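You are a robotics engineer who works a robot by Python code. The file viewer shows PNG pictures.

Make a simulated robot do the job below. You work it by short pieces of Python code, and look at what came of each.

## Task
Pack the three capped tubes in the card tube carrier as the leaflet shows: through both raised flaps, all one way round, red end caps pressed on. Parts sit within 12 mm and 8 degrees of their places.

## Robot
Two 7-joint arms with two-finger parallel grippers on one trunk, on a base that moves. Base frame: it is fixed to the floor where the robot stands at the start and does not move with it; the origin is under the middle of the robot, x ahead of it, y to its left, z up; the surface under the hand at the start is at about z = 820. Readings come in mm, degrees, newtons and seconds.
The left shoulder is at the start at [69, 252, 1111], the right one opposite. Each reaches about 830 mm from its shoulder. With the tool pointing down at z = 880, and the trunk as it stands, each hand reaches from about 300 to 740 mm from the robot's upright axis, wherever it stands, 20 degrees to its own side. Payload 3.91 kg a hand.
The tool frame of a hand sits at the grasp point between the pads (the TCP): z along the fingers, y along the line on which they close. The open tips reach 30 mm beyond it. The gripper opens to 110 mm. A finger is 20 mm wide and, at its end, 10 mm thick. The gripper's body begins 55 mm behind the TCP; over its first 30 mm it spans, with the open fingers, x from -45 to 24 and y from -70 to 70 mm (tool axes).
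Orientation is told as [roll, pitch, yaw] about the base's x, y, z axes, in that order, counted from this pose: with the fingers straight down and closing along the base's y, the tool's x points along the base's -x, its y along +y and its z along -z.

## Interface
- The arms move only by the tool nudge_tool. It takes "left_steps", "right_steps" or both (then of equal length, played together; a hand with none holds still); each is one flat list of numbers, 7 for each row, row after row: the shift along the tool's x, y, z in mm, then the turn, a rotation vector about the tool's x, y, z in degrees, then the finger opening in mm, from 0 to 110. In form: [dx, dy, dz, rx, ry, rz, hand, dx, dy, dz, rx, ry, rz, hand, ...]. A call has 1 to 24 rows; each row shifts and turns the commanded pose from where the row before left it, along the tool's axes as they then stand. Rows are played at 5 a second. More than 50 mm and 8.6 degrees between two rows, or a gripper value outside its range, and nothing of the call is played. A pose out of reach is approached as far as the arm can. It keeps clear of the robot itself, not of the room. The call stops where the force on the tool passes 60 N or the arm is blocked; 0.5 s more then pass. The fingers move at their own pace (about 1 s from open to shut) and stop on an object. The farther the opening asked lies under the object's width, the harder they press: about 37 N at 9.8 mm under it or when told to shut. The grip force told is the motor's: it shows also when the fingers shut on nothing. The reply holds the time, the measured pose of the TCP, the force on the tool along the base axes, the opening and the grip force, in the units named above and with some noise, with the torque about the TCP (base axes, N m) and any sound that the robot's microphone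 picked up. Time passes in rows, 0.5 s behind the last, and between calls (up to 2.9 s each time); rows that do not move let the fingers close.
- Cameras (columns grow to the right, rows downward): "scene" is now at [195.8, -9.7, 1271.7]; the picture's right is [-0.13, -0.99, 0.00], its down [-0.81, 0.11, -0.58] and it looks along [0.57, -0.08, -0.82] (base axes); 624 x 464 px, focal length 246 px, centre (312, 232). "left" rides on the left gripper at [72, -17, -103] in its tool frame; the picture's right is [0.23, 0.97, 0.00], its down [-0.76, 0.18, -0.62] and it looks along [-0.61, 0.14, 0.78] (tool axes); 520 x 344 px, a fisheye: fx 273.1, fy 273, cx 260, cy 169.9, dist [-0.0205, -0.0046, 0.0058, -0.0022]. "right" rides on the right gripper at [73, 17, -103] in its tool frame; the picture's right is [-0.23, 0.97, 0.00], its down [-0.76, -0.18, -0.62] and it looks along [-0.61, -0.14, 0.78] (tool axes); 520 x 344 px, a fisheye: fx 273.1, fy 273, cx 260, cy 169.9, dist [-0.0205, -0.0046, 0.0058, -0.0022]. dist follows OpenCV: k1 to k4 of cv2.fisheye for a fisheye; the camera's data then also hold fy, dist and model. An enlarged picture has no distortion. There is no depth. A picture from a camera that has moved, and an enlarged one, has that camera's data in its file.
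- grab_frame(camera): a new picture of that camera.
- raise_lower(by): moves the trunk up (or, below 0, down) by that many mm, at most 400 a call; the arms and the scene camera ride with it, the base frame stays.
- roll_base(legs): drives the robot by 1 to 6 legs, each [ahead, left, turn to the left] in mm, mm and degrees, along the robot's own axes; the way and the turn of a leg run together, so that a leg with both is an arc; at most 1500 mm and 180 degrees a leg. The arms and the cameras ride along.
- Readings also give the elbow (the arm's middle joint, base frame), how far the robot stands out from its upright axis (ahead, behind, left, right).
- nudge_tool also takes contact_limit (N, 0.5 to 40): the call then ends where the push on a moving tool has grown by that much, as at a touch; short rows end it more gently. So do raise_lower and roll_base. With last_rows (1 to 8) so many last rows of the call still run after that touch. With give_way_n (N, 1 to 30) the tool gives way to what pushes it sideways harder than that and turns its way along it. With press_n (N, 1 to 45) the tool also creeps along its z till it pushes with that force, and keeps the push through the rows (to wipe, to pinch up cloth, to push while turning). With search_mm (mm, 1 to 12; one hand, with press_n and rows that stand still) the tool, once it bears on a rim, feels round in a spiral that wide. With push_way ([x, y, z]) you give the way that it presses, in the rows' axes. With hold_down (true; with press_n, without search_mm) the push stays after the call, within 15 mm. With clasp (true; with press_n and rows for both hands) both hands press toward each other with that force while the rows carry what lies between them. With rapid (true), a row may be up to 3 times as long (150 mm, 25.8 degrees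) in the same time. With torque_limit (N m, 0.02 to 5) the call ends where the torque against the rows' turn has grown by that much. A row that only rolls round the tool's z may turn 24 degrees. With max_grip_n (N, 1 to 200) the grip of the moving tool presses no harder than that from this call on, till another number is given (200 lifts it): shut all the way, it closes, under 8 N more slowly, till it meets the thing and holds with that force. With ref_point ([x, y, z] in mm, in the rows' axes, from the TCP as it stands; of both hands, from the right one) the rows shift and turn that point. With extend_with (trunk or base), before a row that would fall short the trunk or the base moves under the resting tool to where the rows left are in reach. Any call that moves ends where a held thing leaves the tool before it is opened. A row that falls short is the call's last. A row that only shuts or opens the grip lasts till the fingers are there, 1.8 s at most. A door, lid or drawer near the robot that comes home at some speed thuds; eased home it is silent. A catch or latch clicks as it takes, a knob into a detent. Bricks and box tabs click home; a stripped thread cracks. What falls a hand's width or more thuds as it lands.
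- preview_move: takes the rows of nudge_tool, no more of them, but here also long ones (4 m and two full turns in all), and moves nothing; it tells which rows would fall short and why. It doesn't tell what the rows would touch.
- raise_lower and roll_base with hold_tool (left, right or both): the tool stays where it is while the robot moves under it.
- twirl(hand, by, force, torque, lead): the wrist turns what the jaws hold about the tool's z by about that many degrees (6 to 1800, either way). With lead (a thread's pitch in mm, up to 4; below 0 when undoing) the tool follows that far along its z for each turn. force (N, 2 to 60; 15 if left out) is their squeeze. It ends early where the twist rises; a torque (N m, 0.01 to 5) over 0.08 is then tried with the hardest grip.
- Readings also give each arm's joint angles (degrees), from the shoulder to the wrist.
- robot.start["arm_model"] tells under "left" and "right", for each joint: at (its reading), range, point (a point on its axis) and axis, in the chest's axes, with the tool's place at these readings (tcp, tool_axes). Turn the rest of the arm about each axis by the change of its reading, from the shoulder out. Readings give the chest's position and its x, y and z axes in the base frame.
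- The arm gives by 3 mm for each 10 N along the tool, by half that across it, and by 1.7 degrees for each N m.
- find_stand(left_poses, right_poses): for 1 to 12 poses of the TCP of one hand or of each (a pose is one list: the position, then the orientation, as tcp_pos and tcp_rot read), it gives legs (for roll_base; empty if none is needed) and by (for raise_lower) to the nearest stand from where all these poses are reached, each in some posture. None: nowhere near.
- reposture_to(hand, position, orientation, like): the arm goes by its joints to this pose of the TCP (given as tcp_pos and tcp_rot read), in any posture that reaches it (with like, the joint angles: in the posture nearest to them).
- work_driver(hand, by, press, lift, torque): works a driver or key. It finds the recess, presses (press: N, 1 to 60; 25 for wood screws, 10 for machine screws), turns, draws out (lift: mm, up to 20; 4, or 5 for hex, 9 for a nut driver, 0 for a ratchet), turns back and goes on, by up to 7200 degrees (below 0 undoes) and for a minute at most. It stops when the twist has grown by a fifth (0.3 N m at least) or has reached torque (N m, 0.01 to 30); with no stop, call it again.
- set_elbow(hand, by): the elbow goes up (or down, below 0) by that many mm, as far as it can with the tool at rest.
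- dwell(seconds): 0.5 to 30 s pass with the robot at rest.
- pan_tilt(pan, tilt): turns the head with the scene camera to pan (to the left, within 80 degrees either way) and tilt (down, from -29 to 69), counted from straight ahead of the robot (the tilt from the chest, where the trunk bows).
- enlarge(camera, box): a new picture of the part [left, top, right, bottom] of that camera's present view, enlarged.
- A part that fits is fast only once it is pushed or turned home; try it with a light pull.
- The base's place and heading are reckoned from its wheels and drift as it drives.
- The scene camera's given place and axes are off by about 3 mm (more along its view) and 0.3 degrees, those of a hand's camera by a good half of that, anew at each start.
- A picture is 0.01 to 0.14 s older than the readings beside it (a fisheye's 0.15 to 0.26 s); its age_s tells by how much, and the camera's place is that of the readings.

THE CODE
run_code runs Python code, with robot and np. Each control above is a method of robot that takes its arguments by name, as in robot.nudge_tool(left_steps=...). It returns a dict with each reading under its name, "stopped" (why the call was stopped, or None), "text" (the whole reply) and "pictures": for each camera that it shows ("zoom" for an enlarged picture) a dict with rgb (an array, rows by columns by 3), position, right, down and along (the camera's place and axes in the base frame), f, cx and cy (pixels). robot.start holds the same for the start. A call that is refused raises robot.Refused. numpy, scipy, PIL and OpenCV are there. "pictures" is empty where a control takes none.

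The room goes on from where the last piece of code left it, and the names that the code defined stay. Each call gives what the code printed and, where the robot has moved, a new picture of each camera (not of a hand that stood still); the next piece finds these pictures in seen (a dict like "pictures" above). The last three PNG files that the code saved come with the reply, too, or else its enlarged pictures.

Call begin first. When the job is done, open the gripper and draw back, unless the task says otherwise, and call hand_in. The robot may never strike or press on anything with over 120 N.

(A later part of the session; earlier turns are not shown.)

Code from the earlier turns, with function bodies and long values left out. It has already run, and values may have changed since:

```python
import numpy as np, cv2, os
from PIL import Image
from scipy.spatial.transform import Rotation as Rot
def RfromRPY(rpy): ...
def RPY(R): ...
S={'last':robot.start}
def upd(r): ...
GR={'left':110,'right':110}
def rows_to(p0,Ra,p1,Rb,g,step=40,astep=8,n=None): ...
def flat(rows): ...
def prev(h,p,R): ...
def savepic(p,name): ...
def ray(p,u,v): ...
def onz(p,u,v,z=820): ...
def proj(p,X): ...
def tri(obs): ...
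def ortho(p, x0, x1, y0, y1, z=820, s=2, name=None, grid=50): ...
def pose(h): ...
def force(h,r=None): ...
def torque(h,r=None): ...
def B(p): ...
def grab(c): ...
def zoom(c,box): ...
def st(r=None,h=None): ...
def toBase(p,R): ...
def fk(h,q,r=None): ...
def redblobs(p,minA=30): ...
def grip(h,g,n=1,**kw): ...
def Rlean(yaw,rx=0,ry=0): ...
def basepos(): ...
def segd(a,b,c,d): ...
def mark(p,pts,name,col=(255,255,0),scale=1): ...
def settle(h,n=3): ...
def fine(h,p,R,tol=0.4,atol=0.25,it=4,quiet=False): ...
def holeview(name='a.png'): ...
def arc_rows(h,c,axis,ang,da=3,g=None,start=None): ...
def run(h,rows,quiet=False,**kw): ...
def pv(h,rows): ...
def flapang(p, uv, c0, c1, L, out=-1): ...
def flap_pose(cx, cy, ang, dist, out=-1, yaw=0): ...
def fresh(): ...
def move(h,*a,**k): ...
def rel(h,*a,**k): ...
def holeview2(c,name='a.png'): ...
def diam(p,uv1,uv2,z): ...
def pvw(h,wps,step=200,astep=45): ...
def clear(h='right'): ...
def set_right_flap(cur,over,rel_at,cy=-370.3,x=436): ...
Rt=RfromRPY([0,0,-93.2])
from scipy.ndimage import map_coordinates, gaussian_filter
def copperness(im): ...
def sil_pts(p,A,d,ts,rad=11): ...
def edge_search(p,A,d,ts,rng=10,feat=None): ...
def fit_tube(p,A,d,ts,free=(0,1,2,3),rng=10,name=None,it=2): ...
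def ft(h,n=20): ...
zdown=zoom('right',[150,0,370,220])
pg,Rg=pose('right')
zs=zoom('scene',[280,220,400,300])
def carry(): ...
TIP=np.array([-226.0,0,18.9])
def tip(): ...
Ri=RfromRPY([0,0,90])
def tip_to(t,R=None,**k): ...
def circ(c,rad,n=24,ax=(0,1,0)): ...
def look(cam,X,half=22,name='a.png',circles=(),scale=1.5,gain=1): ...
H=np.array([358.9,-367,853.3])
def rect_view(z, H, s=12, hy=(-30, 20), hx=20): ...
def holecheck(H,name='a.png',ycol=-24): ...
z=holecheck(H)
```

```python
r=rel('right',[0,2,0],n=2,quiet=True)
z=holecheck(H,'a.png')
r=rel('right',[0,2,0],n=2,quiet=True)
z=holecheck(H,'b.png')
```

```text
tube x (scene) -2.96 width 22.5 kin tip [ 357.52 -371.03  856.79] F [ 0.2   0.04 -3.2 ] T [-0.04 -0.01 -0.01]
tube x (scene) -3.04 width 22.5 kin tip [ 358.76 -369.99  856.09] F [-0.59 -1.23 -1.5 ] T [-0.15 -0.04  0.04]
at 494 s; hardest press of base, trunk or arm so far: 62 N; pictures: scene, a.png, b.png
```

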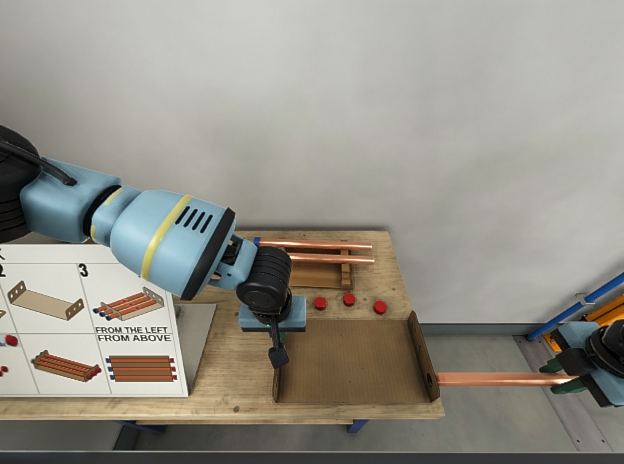

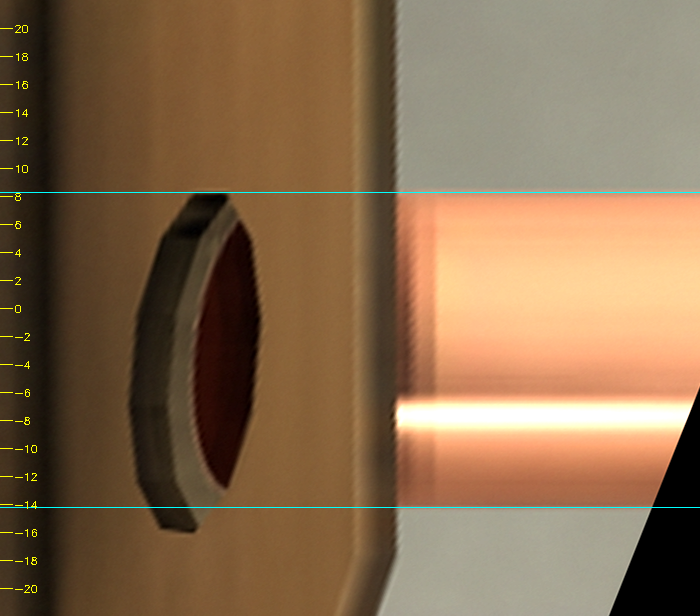

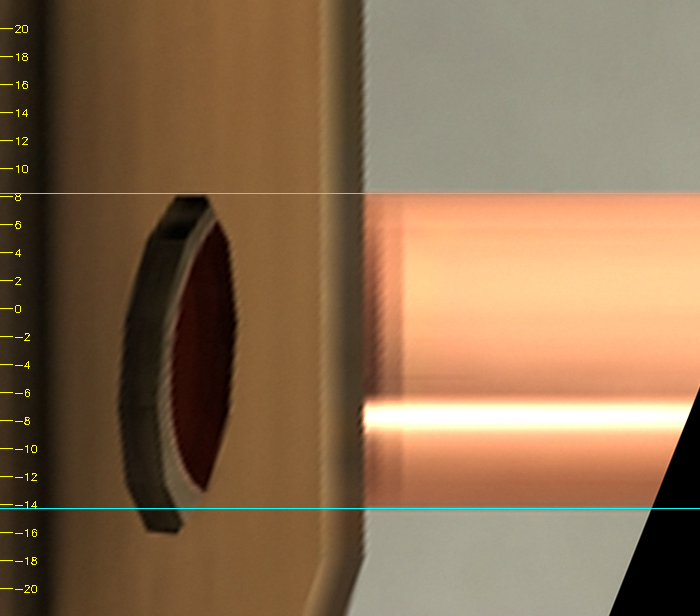

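```python
r=rel('right',[0,0.5,-1.5],n=2,quiet=True)
z=holecheck(H,'a.png')
r=rel('right',[0,0,-1.0],n=2,quiet=True)
z=holecheck(H,'b.png')
r=rel('right',[0,0,-1.0],n=2,quiet=True)
z=holecheck(H,'c.png')
```

```text
tube x (scene) -3.04 width 22.5 kin tip [ 358.23 -368.73  856.69] F [ 0.54  0.4  -1.2 ] T [-0.07 -0.    0.03]
tube x (scene) -3.36 width 22.43 kin tip [ 358.87 -368.95  853.39] F [-0.89 -0.67 -2.6 ] T [-0.09  0.    0.01]
tube x (scene) -3.54 width 22.36 kin tip [ 357.62 -368.67  851.89] F [-0.29 -0.66 -1.7 ] T [-0.03  0.01 -0.01]
at 498 s; hardest press of base, trunk or arm so far: 62 N; pictures: scene, right, a.png, b.png, c.png
```

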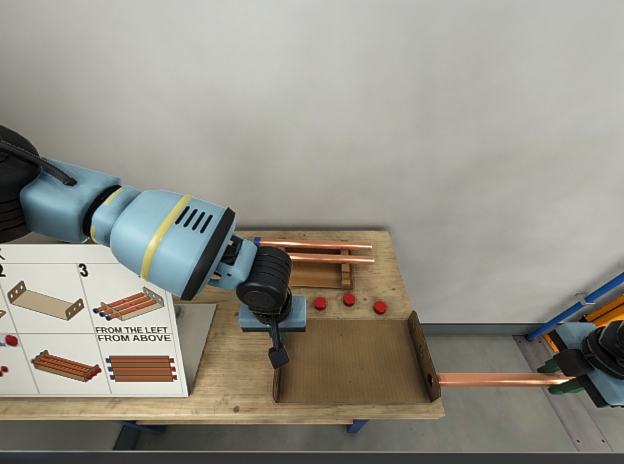

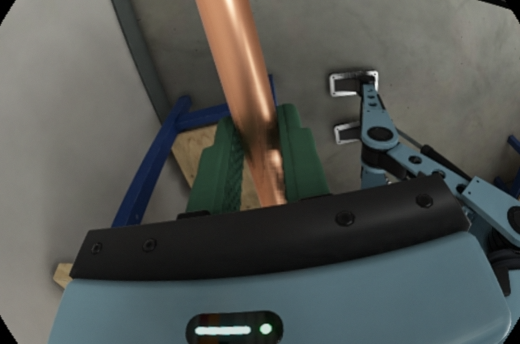

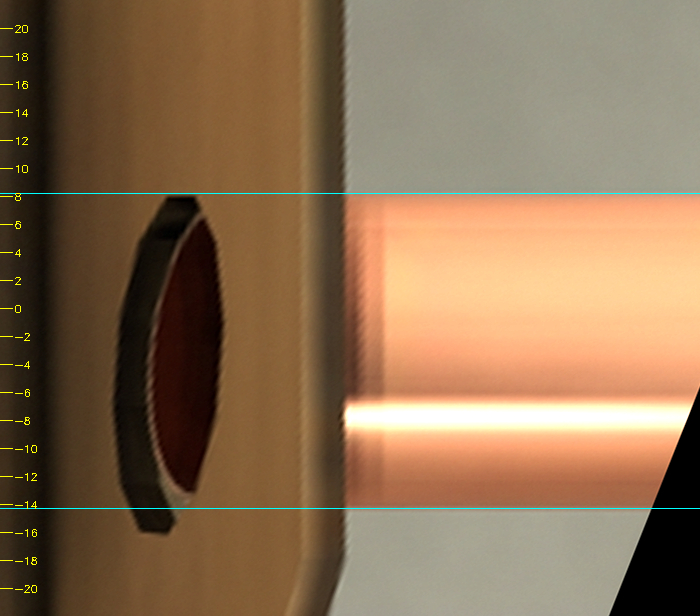

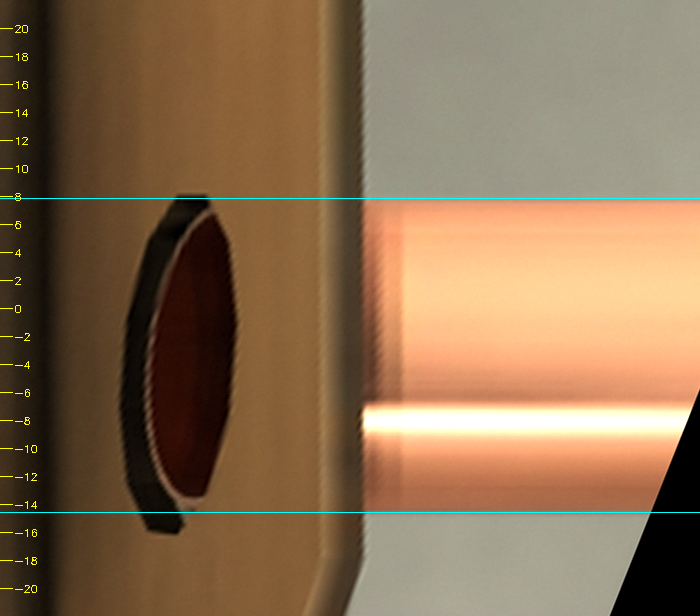

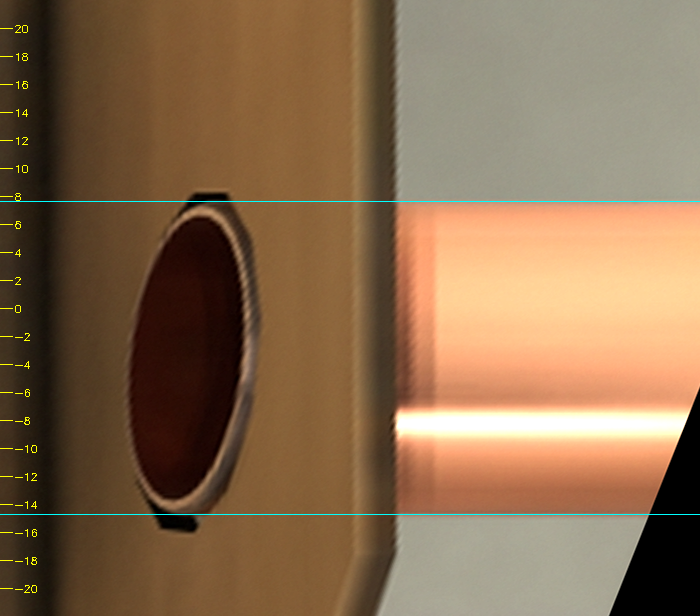

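```python
fresh();p0,R=pose('right');print(p0)
pv('right',[[-35,0,0,0,0,0,0]]*6)
r=run('right',[[-4,0,0,0,0,0,0]]*6,contact_limit=4)
z=holecheck(H,'a.png')
if not r['stopped']:
    r=run('right',[[-5,0,0.02,0,0,0,0]]*16,contact_limit=4)
    z=holecheck(H,'b.png')
```

```text
[ 358.06 -594.84  870.1 ]
every row is in reach
right pos [ 358.15 -570.93  871.6 ] rot [ 0.  -0.1 90. ] F [-0.73 -0.44 -2.9 ] T [-0.09, 0.01, -0.01] w 21.0 gf 36.7 elb [ 125.37 -733.52 1182.7 ]
tube x (scene) -3.86 width 22.43 kin tip [ 358.26 -344.94  853.49] F [-0.86  0.25 -2.1 ] T [-0.06 -0.01 -0.02]
right pos [ 359.47 -490.06  870.9 ] rot [ 0.  -0.2 90.1] F [ 0.09 -0.49 -2.1 ] T [-0.04, 0.01, -0.01] w 21.0 gf 37.1 elb [ 179.28 -722.   1156.3 ]
tube x (scene) -3.82 width 22.36 kin tip [ 359.21 -264.21  852.49] F [-0.21  0.06 -1.7 ] T [-0.09  0.01  0.04]
at 505 s; hardest press of base, trunk or arm so far: 62 N; pictures: scene, right, a.png, b.png
```

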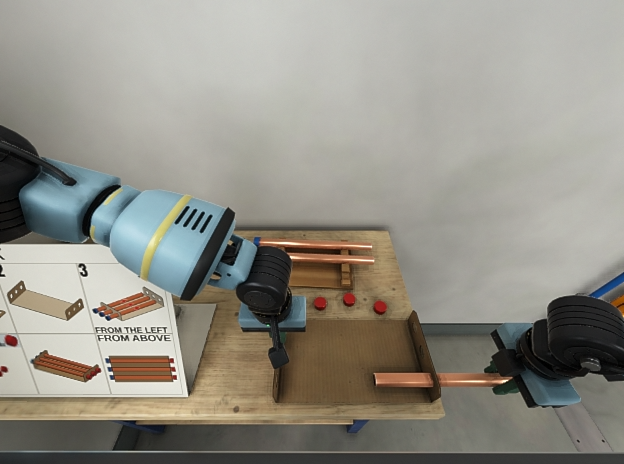

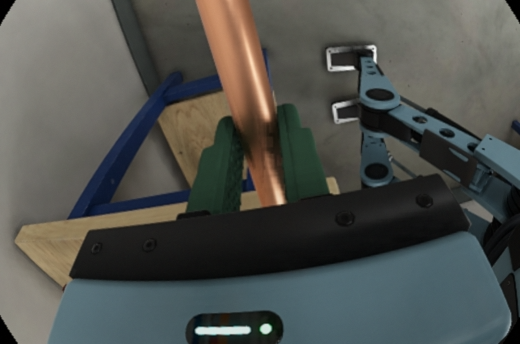

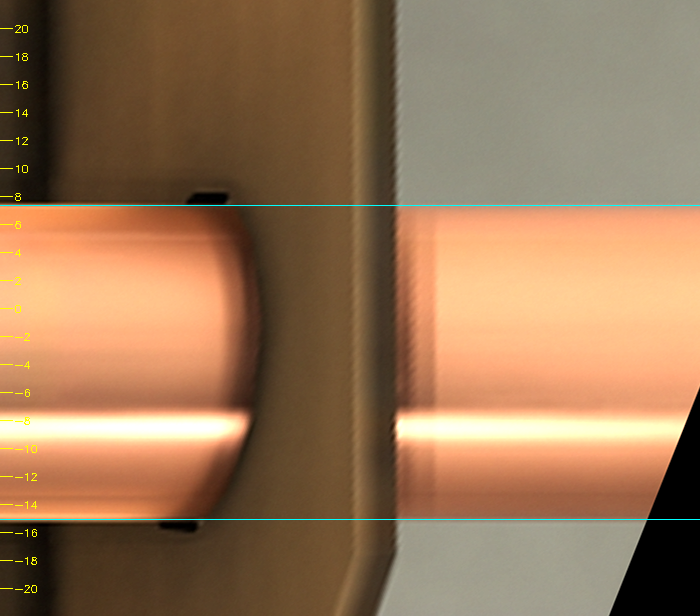

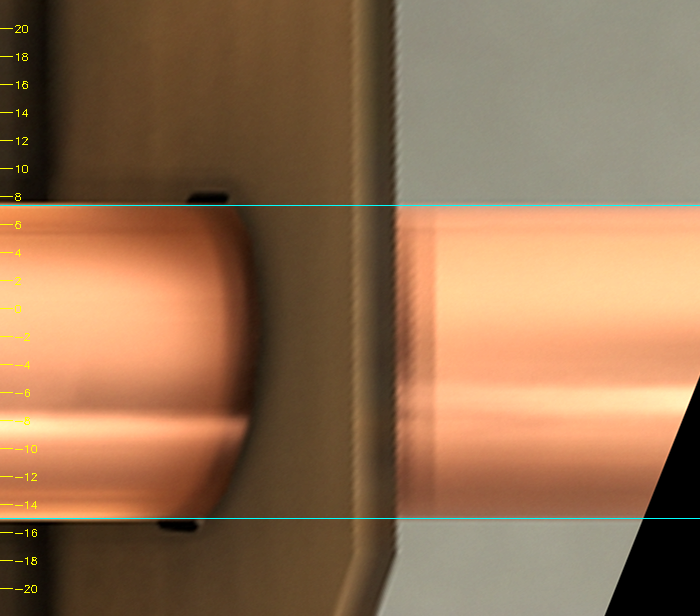

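```python
r=run('right',[[-5,0,0.02,0,0,0,0]]*20+[[-3.5,0,0,0,0,0,0]],contact_limit=4)
fresh()
HP=[358.9,-368,853]
if not r['stopped']:
    r=run('right',arc_rows('right',HP,[1,0,0],-4.9,0.7),contact_limit=4)
fresh()
z=zoom('scene',[320,340,500,420])
z=zoom('right',[150,0,370,220])
```

```text
right pos [ 358.44 -389.19  872.2 ] rot [ 0.  -0.1 90.1] F [-0.32 -0.47 -1.5 ] T [-0.09, -0.01, -0.02] w 21.0 gf 37.4 elb [ 275.17 -678.88 1119.9 ]
right pos [ 358.42 -386.85  873.7 ] rot [-0.1  4.8 90. ] F [ 0.13 -0.18 -2.  ] T [-0.07, -0.02, 0.01] w 21.0 gf 36.9 elb [ 290.6  -668.22 1113.1 ]
at 513 s; hardest press of base, trunk or arm so far: 62 N; pictures: scene, right, 647_zoom.png, 648_zoom.png
```

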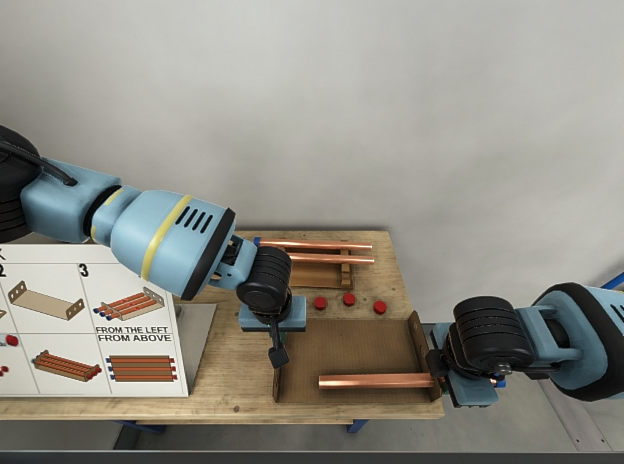

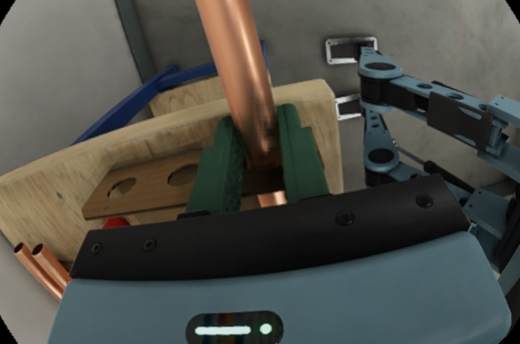

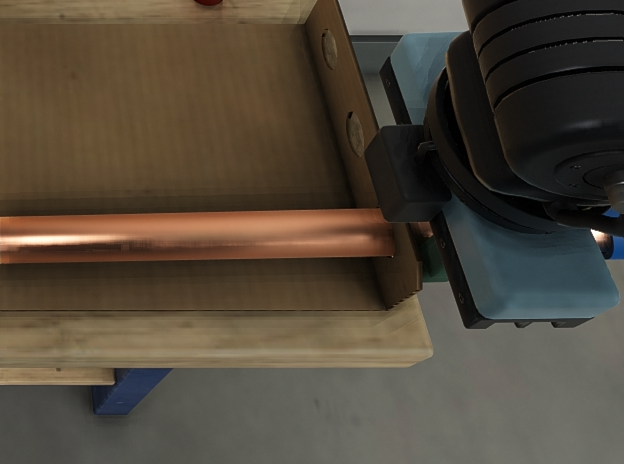

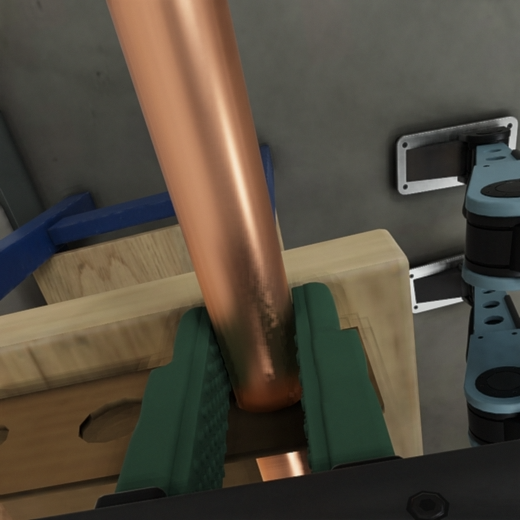

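```python
r=grip('right',26,3)
r=upd(robot.dwell(seconds=1));st(r,'right')
z=zoom('scene',[300,340,520,420])
z=zoom('right',[150,0,370,220])
```

```text
right pos [ 358.29 -386.67  873.6 ] rot [ 0.   4.8 90. ] F [ 0.7  -0.48  0.9 ] T [0.01, 0.01, 0.01] w 25.7 gf 0.2 elb [ 290.6  -668.22 1113.1 ]
right pos [ 358.31 -386.77  873.7 ] rot [ 0.   4.8 90. ] F [-0.46 -0.8   0.4 ] T [-0.03, -0.02, -0.01] w 25.7 gf 0.0 elb [ 290.6  -668.22 1113.1 ]
at 515 s; hardest press of base, trunk or arm so far: 62 N; pictures: scene, right, 652_zoom.png, 653_zoom.png
```

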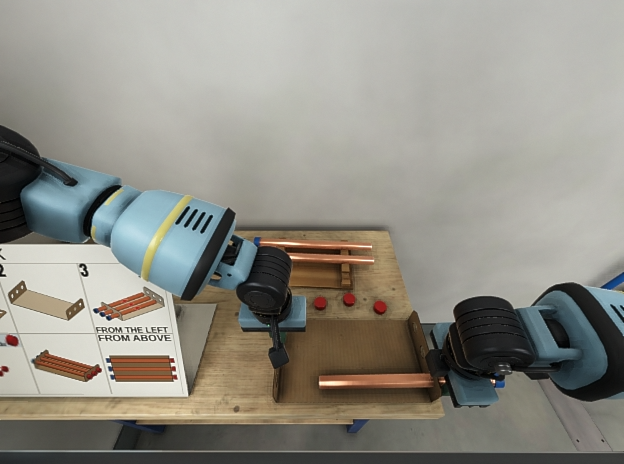

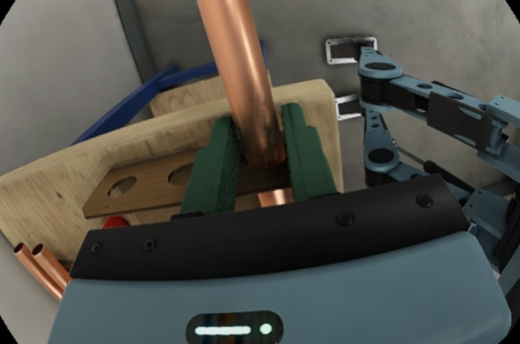

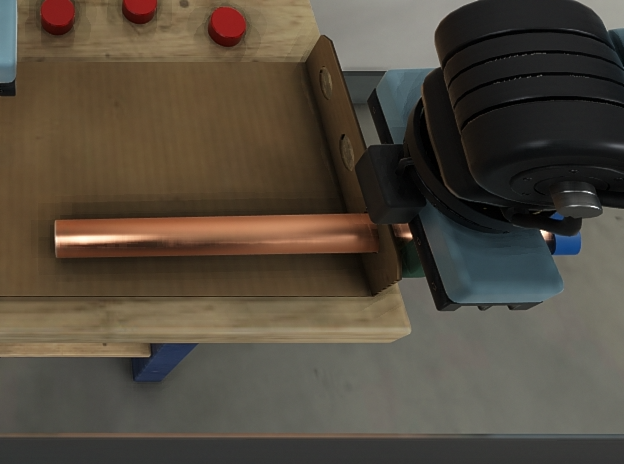

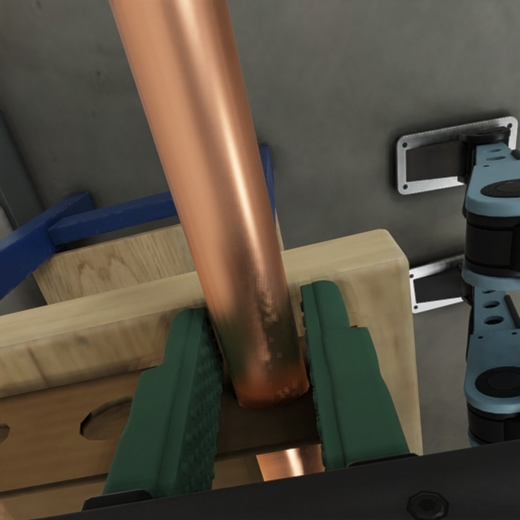

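```python
GR['right']=34
r=run('right',[[0,0,0,0,0,0,34]]+[[0,0,-12,0,0,0,34]]*5+[[-21,0,0,0,0,0,34]]*2,quiet=True)
r=run('right',[[0,0,6,0,0,0,34]]*10,contact_limit=4)
r=grip('right',0,4)
fresh()
TIP=np.array([-184.0,0,18.9]);print(tip())
r=run('right',arc_rows('right',[358.9,-368,852.7],[1,0,0],5.2,0.7),contact_limit=5)
fresh();print(tip())
pv('right',[[-26,0,0,0,0,0,0]]*4)
z=zoom('scene',[260,340,500,420])
```

```text
right pos [ 358.27 -349.47  869.8 ] rot [ 0.   4.8 90. ] F [-0.54 -0.91 -0.3 ] T [0.03, 0.03, 0.01] w 33.8 gf 0.0 elb [ 273.79 -627.59 1017.7 ]
right pos [ 358.27 -349.47  869.6 ] rot [ 0.1  4.6 90. ] F [ 1.06  0.3  -0.8 ] T [0.0, 0.04, -0.01] w 20.8 gf 36.7 elb [ 273.79 -627.59 1017.7 ]
[ 358.24 -167.57  836.  ]
right pos [ 358.77 -351.1   871.2 ] rot [ 0.  -0.7 90.3] F [ 0.41 -1.14  1.1 ] T [-0.08, -0.01, 0.01] w 20.8 gf 37.2 elb [ 260.29 -645.42 1023.4 ]
[ 357.79 -166.82  854.13]
every row is in reach
at 524 s; hardest press of base, trunk or arm so far: 62 N; pictures: scene, right, 662_zoom.png
```

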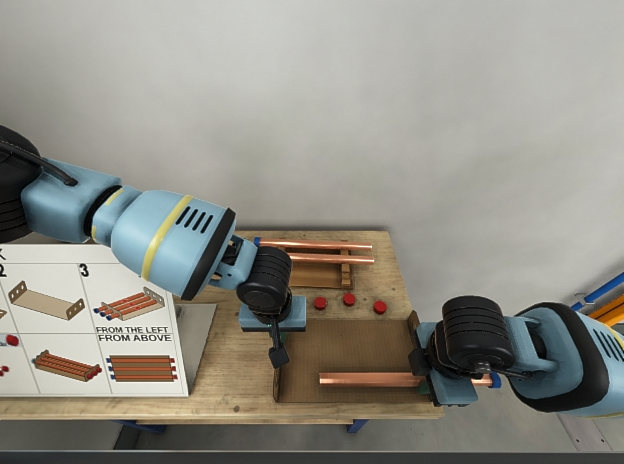

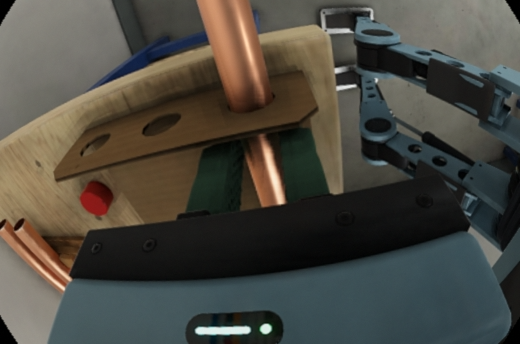

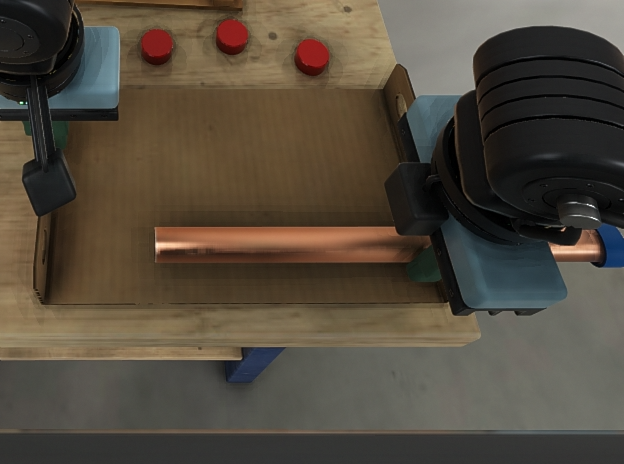

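```python
r=rel('right',[0,0,1.1],n=2)
r=upd(robot.dwell(seconds=1.5));st(r,'right')
r=rel('right',[0,74,0],step=5,contact_limit=4)
r=upd(robot.dwell(seconds=1.5));st(r);print(tip())
H2=np.array([358.5,-82,853.2])
z=look('left',H2+[0,-8,0],half=60,name='a.png',circles=[(circ(H2,11.8),(0,255,255)),(circ(tip(),11),(255,255,0))],gain=1.3)
z=look('scene',H2,half=18,name='b.png',circles=[(circ(H2,11.8),(0,255,255)),(circ(tip(),11),(255,255,0))])
```

```text
right pos [ 358.74 -350.91  871.5 ] rot [ 0.1 -0.7 90.3] F [ 1.35 -0.16 -2.  ] T [0.02, 0.01, -0.01] w 20.8 gf 37.1 elb [ 260.29 -645.42 1023.4 ]
right pos [ 358.77 -351.1   871.5 ] rot [ 0.  -0.7 90.3] F [-0.74 -0.95 -2.3 ] T [-0.03, -0.01, -0.02] w 20.8 gf 36.9 elb [ 260.29 -645.42 1023.4 ]
right pos [ 358.46 -277.35  872.6 ] rot [ 0.1 -0.3 90.2] F [-0.86  0.25  0.1 ] T [-0.21, 0.06, -0.08] w 20.8 gf 37.2 elb [ 298.98 -570.4   974.8 ]
left pos [434.72 -79.63 882.7 ] rot [0.1 0.  0.2] F [0.54 0.4  0.5 ] T [0.01, 0.03, 0.03] w 2.5 gf 30.2 elb [ 431.84  180.32 1236.  ]
right pos [ 358.47 -277.45  872.8 ] rot [ 0.1 -0.5 90.3] F [-0.35 -0.88  0.3 ] T [-0.21, 0.02, -0.05] w 20.8 gf 37.1 elb [ 300.29 -569.24  975.6 ]
[357.48 -93.29 855.51]
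Traceback (most recent call last):
  File "code96", line 6, in <module>
    z=look('left',H2+[0,-8,0],half=60,name='a.png',circles=[(circ(H2,11.8),(0,255,255)),(circ(tip(),11),(255,255,0))],gain=1.3)
  File "code88", line 17, in look
    z=zoom(cam,[u-half*1.3,v-half,u+half*1.3,v+half])
  File "code9", line 17, in zoom
    def zoom(c,box): return B(robot.enlarge(camera=c,box=[int(b) for b in box])['pictures']['zoom'])
                              ~~~~~~~~~~~~~^^^^^^^^^^^^^^^^^^^^^^^^^^^^^^^^^^^^
Refused: -75 is not a number from 0 to 344
at 532 s; hardest press of base, trunk or arm so far: 62 N; pictures: scene, right
```

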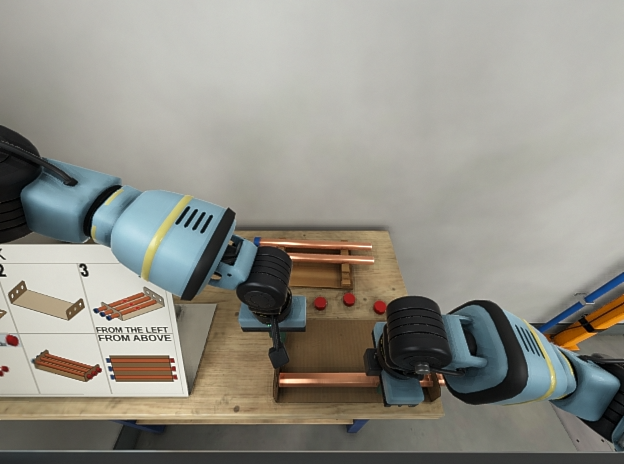

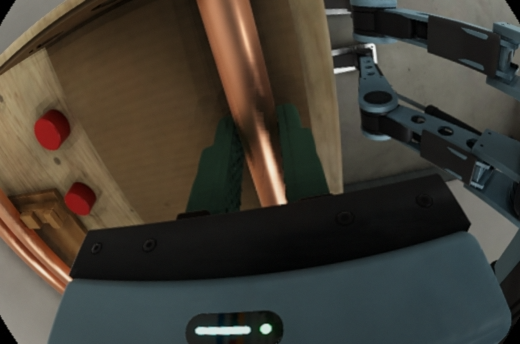

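```python
def look(cam,X,half=22,name='a.png',circles=(),scale=1.5,gain=1):
    p=grab(cam);u,v=proj(p,X);Hh,Ww=p['rgb'].shape[:2]
    u=np.clip(u,half*1.3+1,Ww-half*1.3-1);v=np.clip(v,half+1,Hh-half-1)
    z=zoom(cam,[u-half*1.3,v-half,u+half*1.3,v+half])
    im=cv2.resize(z['rgb'],None,fx=scale,fy=scale,interpolation=cv2.INTER_CUBIC)
    im=np.clip(im*float(gain),0,255).astype(np.uint8)
    for C,col in circles:
        for q in proj(z,C): cv2.circle(im,tuple(int(round((x+.5)*scale-.5)) for x in q),1,col,-1)
    Image.fromarray(im).save(name)
    return z
def holecheck2(H,name='a.png',ycol=-24,gain=1.8):
    fresh()
    u,v=proj(grab('scene'),H);z=zoom('scene',[u-20,v-15,u+20,v+15])
    s=14;im=rect_view(z,H,s,(-35,25),22)
    c=int((25-ycol)*s);col=im[:,c-10:c+10].astype(float).mean(1)
    f=gaussian_filter(col[:,0]-col[:,2]*0.9,1.5);g=np.gradient(f)
    a,b=np.argmax(g[10:250])+10,np.argmin(g[400:-10])+400
    xt=H[0]+22-(a+b)/2/s
    out=np.clip(im*gain,0,255).astype(np.uint8)
    for rr in (a,b): cv2.line(out,(0,int(rr)),(out.shape[1],int(rr)),(0,255,255),1)
    for k in range(-20,21,2):
        rr=int((22-k)*s);cv2.line(out,(0,rr),(12,rr),(255,255,0),1);cv2.putText(out,str(k),(14,rr+4),0,0.35,(255,255,0),1)
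    Image.fromarray(out).save(name)
    print('tube x (scene)',round(xt-H[0],2),'width',round((b-a)/s,2),'kin tip',tip(),'F',force('right'),'T',torque('right'))
    return z
z=holecheck2(H2,'a.png')
z=look('left',H2+[0,-8,0],half=50,name='b.png',circles=[(circ(H2,11.8),(0,255,255)),(circ(tip(),11),(255,255,0))],gain=1.3)
```

```text
tube x (scene) -3.39 width 22.5 kin tip [357.48 -93.29 855.51] F [-0.71 -0.54  1.4 ] T [-0.19  0.01 -0.08]
at 533 s; hardest press of base, trunk or arm so far: 62 N; pictures: scene, a.png, b.png
```

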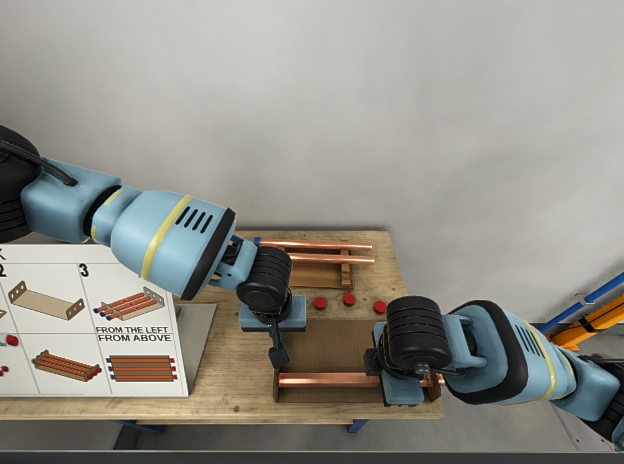

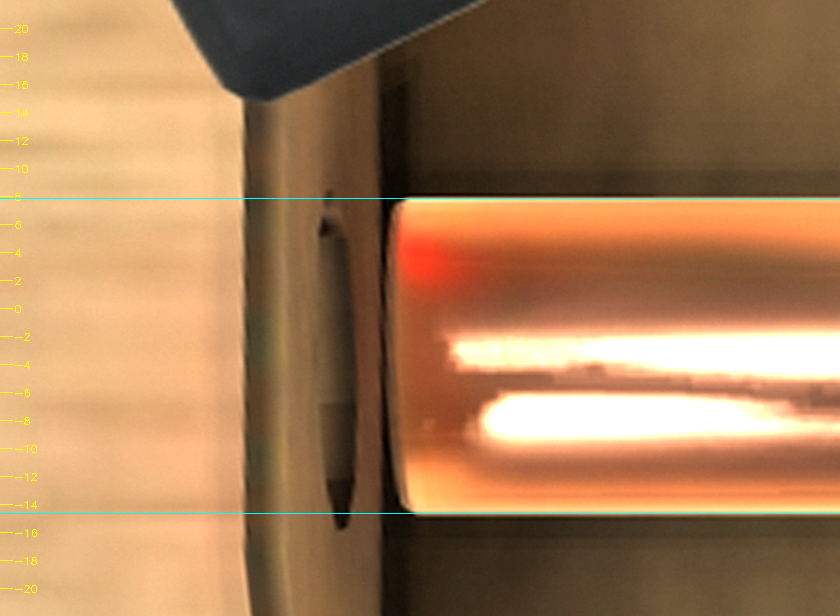

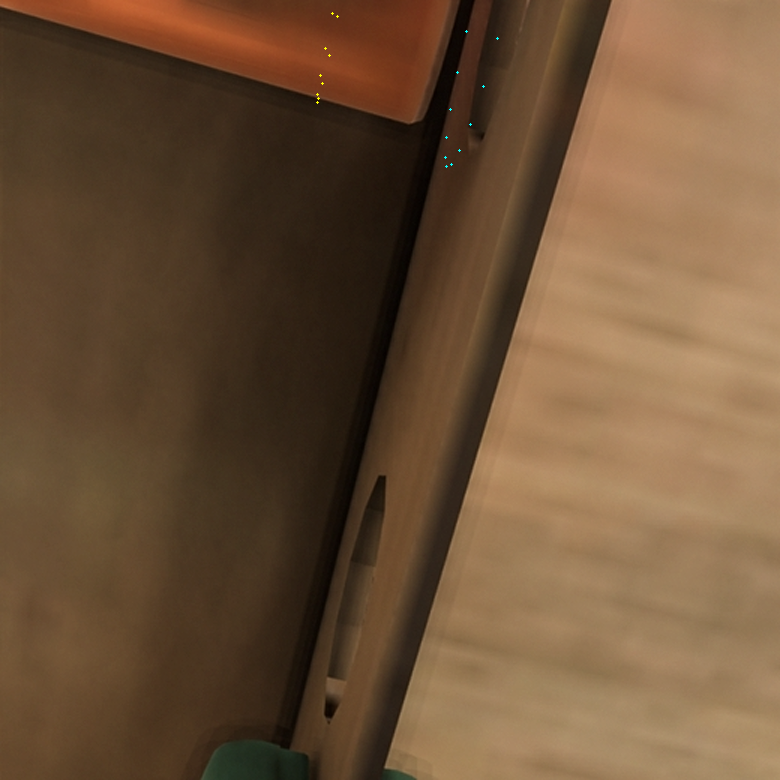

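```python
r=rel('right',[0,9,0],n=9,contact_limit=2.5)
r=upd(robot.dwell(seconds=1));st(r)
z=holecheck2(H2,'a.png')
z=look('left',H2+[0,-8,0],half=50,name='b.png',gain=1.3)
```

```text
right pos [ 358.6  -268.17  872.6 ] rot [ 0.1 -0.6 90.3] F [-0.27 -0.76  0.2 ] T [-0.13, -0.0, 0.0] w 20.8 gf 36.8 elb [ 300.86 -562.94  969.9 ]
left pos [434.72 -79.63 882.6 ] rot [0.1 0.  0.2] F [-0.8  -0.05 -0.5 ] T [-0.0, -0.03, 0.01] w 2.5 gf 29.9 elb [ 429.57  177.77 1237.1 ]
right pos [ 358.6  -268.17  872.6 ] rot [ 0.1 -0.6 90.3] F [-0.4  -0.58 -1.5 ] T [-0.13, 0.01, -0.04] w 20.8 gf 36.7 elb [ 300.86 -562.94  969.9 ]
tube x (scene) -3.5 width 22.57 kin tip [357.6  -83.99 855.63] F [-0.08 -0.12 -0.8 ] T [-0.13 -0.   -0.06]
at 537 s; hardest press of base, trunk or arm so far: 62 N; pictures: scene, right, a.png, b.png
```

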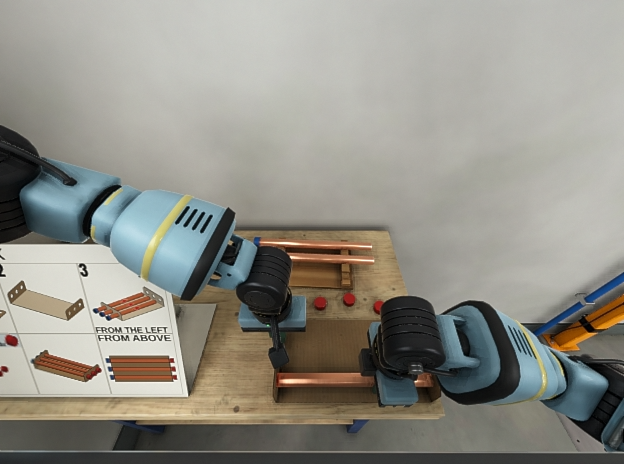

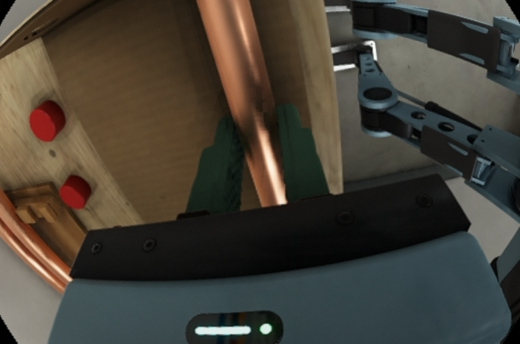

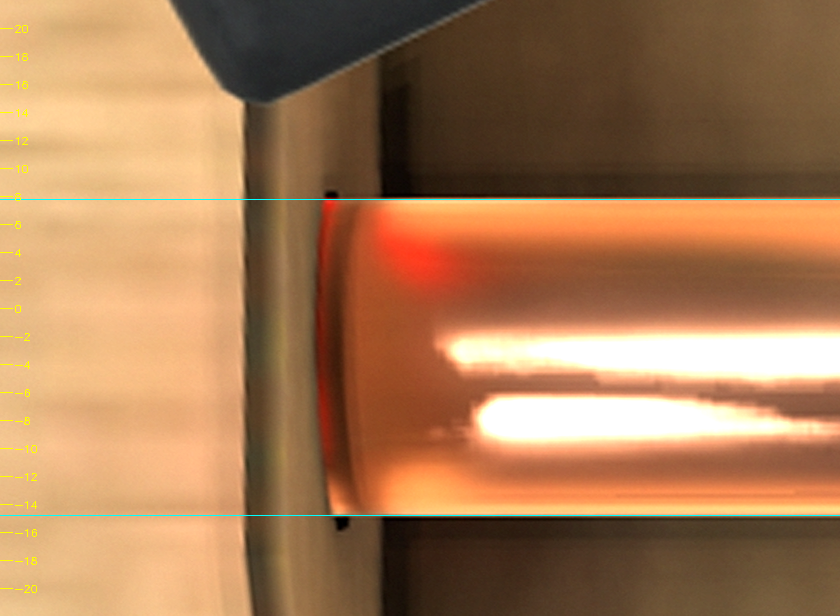

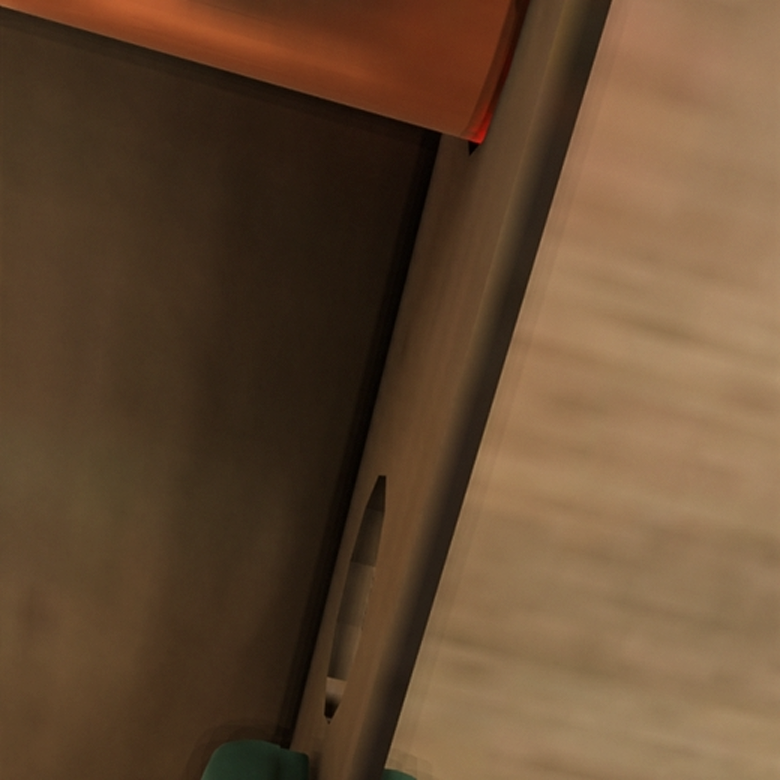

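```python
r=rel('right',[0,17,0],step=3,contact_limit=3)
r=upd(robot.dwell(seconds=1));st(r)
r=grip('right',34,3)
r=rel('right',[0,0,75],step=15)
r=move('right',[430,-330,960],[0,0,90],quiet=True)
r=move('right',[480,-400,980],[0,0,150],quiet=True)
fresh()
z=zoom('scene',[250,300,480,430])
```

```text
right pos [ 357.71 -251.66  872.9 ] rot [ 0.  -0.6 90.3] F [ 0.14  0.33 -1.4 ] T [-0.11, -0.01, -0.04] w 20.8 gf 37.7 elb [ 300.19 -536.02  954.4 ]
left pos [434.82 -79.62 882.6 ] rot [0.1 0.  0.2] F [0.57 0.21 0.2 ] T [-0.02, -0.02, 0.02] w 2.5 gf 30.1 elb [ 429.57  177.77 1237.1 ]
right pos [ 357.56 -251.99  872.8 ] rot [ 0.  -0.6 90.3] F [ 0.65  0.32 -1.5 ] T [-0.11, -0.0, -0.01] w 20.8 gf 37.1 elb [ 299.52 -537.87  956.  ]
right pos [ 357.56 -251.99  872.9 ] rot [ 0.  -0.6 90.3] F [ 0.53 -0.11 -0.5 ] T [0.02, 0.0, 0.02] w 34.1 gf 0.1 elb [ 299.52 -537.87  956.  ]
right pos [ 359.74 -252.2   882.3 ] rot [ 0.  -0.6 90.4] F [1.08 0.2  0.  ] T [-0.01, -0.01, -0.03] w 34.1 gf 0.2 elb [ 301.09 -532.6   951.3 ]
  >> right hand out of reach, approached as far as the arm can: row 1 (row 1: joint 6, 7 at its end (1 is at the shoulder); short by 5.0 mm and 0.0 degrees)
at 547 s; hardest press of base, trunk or arm so far: 62 N; pictures: scene, right, 698_zoom.png
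```

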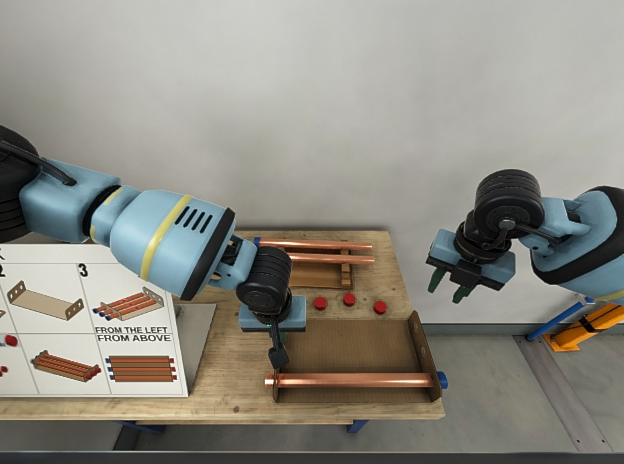

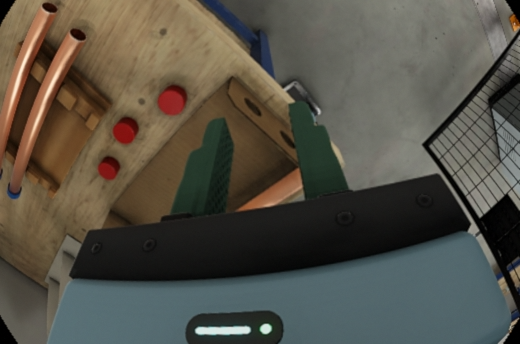

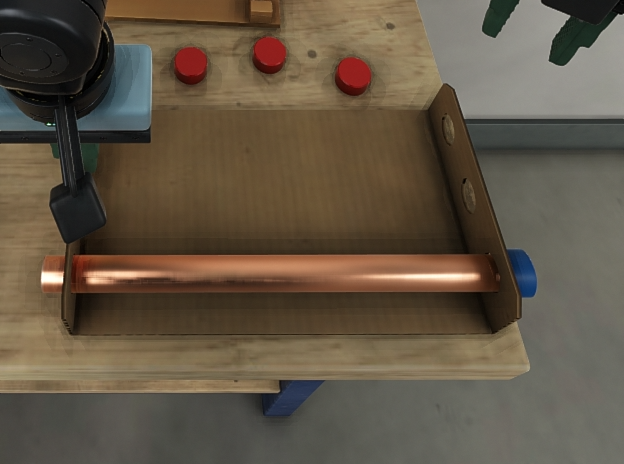

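```python
class Short(Exception): pass
_nudge=robot.nudge_tool
def chk(r):
    if 'out of reach' in r['text']:
        upd(r);st(r);raise Short('fell short')
    return r
_m2,_r2,_run2=move,rel,run
def move(*a,**k): return chk(_m2(*a,**k))
def rel(*a,**k): return chk(_r2(*a,**k))
def run(*a,**k): return chk(_run2(*a,**k))
st();print(S['last']['right_joint angles'])
r=upd(robot.set_elbow(hand='right',by=150));st(r,'right')
r=move('right',[520,-400,980],[0,0,-150],quiet=True)
r=move('right',[570,-300,970],Rt,g=36,quiet=True)
pvw('right',[([653.5,-82.5,925],Rt),([653.5,-82.5,869.5],Rt)])
```

```text
left pos [434.82 -79.62 882.4 ] rot [0.1 0.  0.2] F [-0.48  0.93  0.4 ] T [-0.01, -0.05, 0.04] w 2.5 gf 30.2 elb [ 429.57  177.77 1237.1 ]
right pos [ 479.91 -397.9   979.5 ] rot [  0.2  -0.1 149.8] F [-0.3  -0.56  0.  ] T [0.02, -0.02, -0.01] w 34.1 gf 0.0 elb [ 312.2  -650.73 1112.9 ]
[86.4, 53.7, -63.9, 119.7, -99.4, 102.3, 91.8]
right pos [ 479.72 -397.94  979.9 ] rot [  0.2  -0.1 149.8] F [ 0.38 -0.95 -0.3 ] T [-0.01, -0.0, 0.04] w 34.1 gf 0.0 elb [ 319.94 -645.25 1263.6 ]
[2, 3] right hand would fall short: row 3 (row 3: the arm would meet the robot's body; short by 37.0 mm and 0.0 degrees; the last pose is in reach with the trunk moved by -50.0 mm; with extend_with the robot looks for a place from which the rows are in reach)
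at 554 s; hardest press of base, trunk or arm so far: 62 N; pictures: scene, right
```

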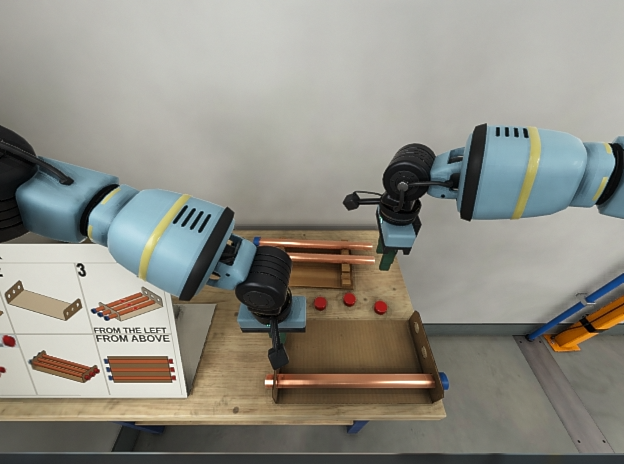

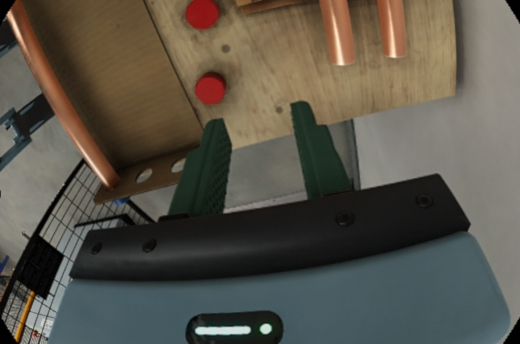

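```python
def Rtube(lean): return Rot.from_euler('z',-3.2,degrees=True).as_matrix()@Rlean(-90,0,lean)
for xc,ln in((653.5,-8),(653.5,-14),(703.5,-15),(703.5,-22)):
    R=Rtube(ln);c=np.array([xc,-82.5,851.5])
    pvw('right',[(c-R[:,2]*75,R),(c-R[:,2]*18,R)],step=60,astep=10)
```

```text
[4, 5] every row is in reach
[4, 5] every row is in reach
[5, 6] right hand would fall short: row 6 (row 6: the arm would meet the robot's body; short by 17.0 mm and 0.0 degrees; the last pose is in reach with the trunk moved by -50.0 mm; with extend_with the robot looks for a place from which the rows are in reach)
[5, 6] every row is in reach
at 554 s; hardest press of base, trunk or arm so far: 62 N; pictures: scene
```

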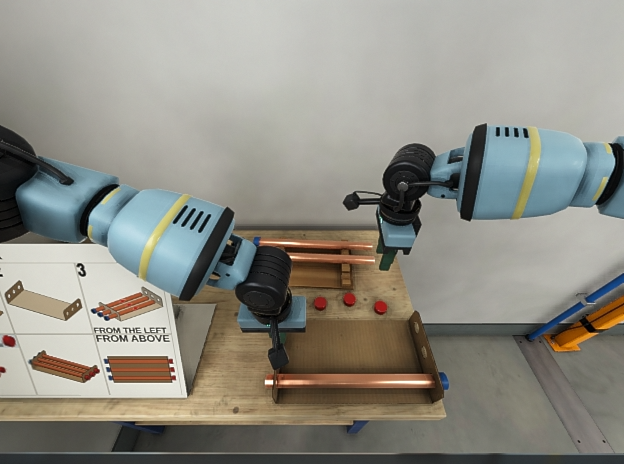

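```python
R2=Rtube(-12);c2=np.array([653.3,-82.5,851.5])
r=move('right',c2-R2[:,2]*70,R2,g=34,step=25)
fresh()
z=zoom('right',[150,0,370,220]);savepic(z,'b.png')
ortho(z,610,730,-150,0,z=851.5,s=5,name='a.png',grid=10)
```

```text
right pos [639.05 -80.05 919.9 ] rot [ 11.9  -0.3 -93.1] F [-0.5   0.52  1.1 ] T [-0.01, 0.01, 0.03] w 34.0 gf 0.0 elb [ 433.22 -324.63 1184.5 ]
at 557 s; hardest press of base, trunk or arm so far: 62 N; pictures: scene, right, b.png, a.png
```

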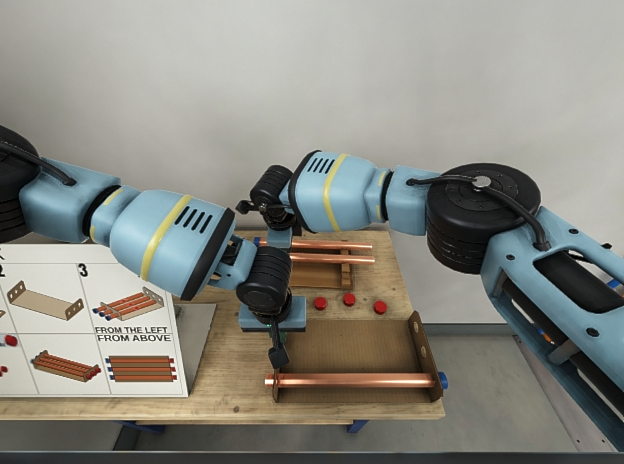

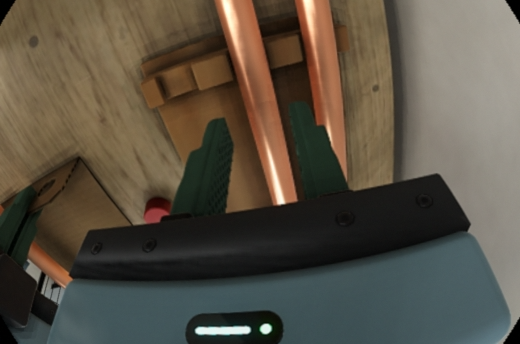

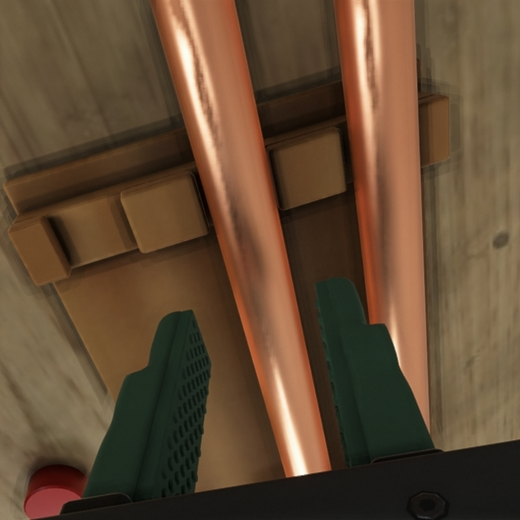

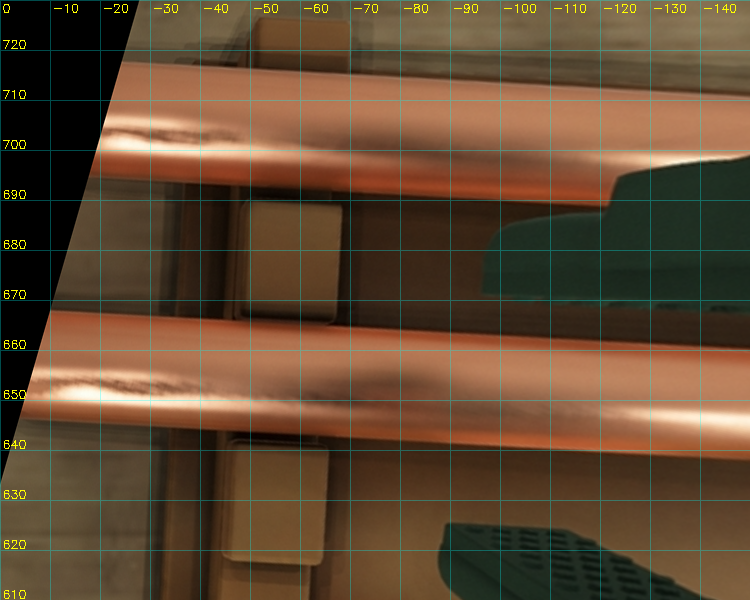

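```python
c2=np.array([653.0,-83,851.5])
r=move('right',c2-R2[:,2]*35,R2,step=12,quiet=True)
r=move('right',c2-R2[:,2]*18,R2,step=4,contact_limit=4)
r=grip('right',0,4,max_grip_n=200)
fresh();pg,Rg=pose('right');st(None,'right')
TIP=Rg.T@(np.array([640.2,-311.5,851.5])-pg);print(TIP)
r=rel('right',[0,0,25],step=5)
r=rel('right',[0,0,65],step=12,quiet=True)
carry()
```

```text
right pos [649.53 -82.3  870.  ] rot [ 11.9   0.  -93.1] F [-0.69 -0.13  0.3 ] T [0.02, 0.01, 0.01] w 34.0 gf 0.0 elb [ 430.12 -312.18 1148.  ]
right pos [649.45 -82.42 869.7 ] rot [ 12.4  -0.1 -93.2] F [-0.33  0.14 -0.1 ] T [-0.03, -0.02, 0.0] w 21.4 gf 37.2 elb [ 427.02 -310.82 1151.7 ]
right pos [649.45 -82.42 869.7 ] rot [ 12.4  -0.1 -93.2] F [ 0.47 -0.32 -0.1 ] T [-0.03, -0.01, -0.01] w 21.4 gf 37.1 elb [ 429.76 -312.45 1151.1 ]
[-229.21   -0.52   18.93]
right pos [648.75 -83.05 896.1 ] rot [ 12.4   0.1 -93.3] F [-0.25  0.26 -1.5 ] T [0.09, -0.0, 0.02] w 21.4 gf 37.2 elb [ 432.33 -318.69 1167.  ]
right pos [ 420.31 -629.87  939.5 ] rot [-0.2 -0.3 90.4] F [ 0.31 -1.16 -2.9 ] T [-0.08, 0.01, -0.01] w 21.4 gf 37.0 elb [ 133.08 -731.19 1180.9 ]
at 580 s; hardest press of base, trunk or arm so far: 62 N; pictures: scene, right
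```

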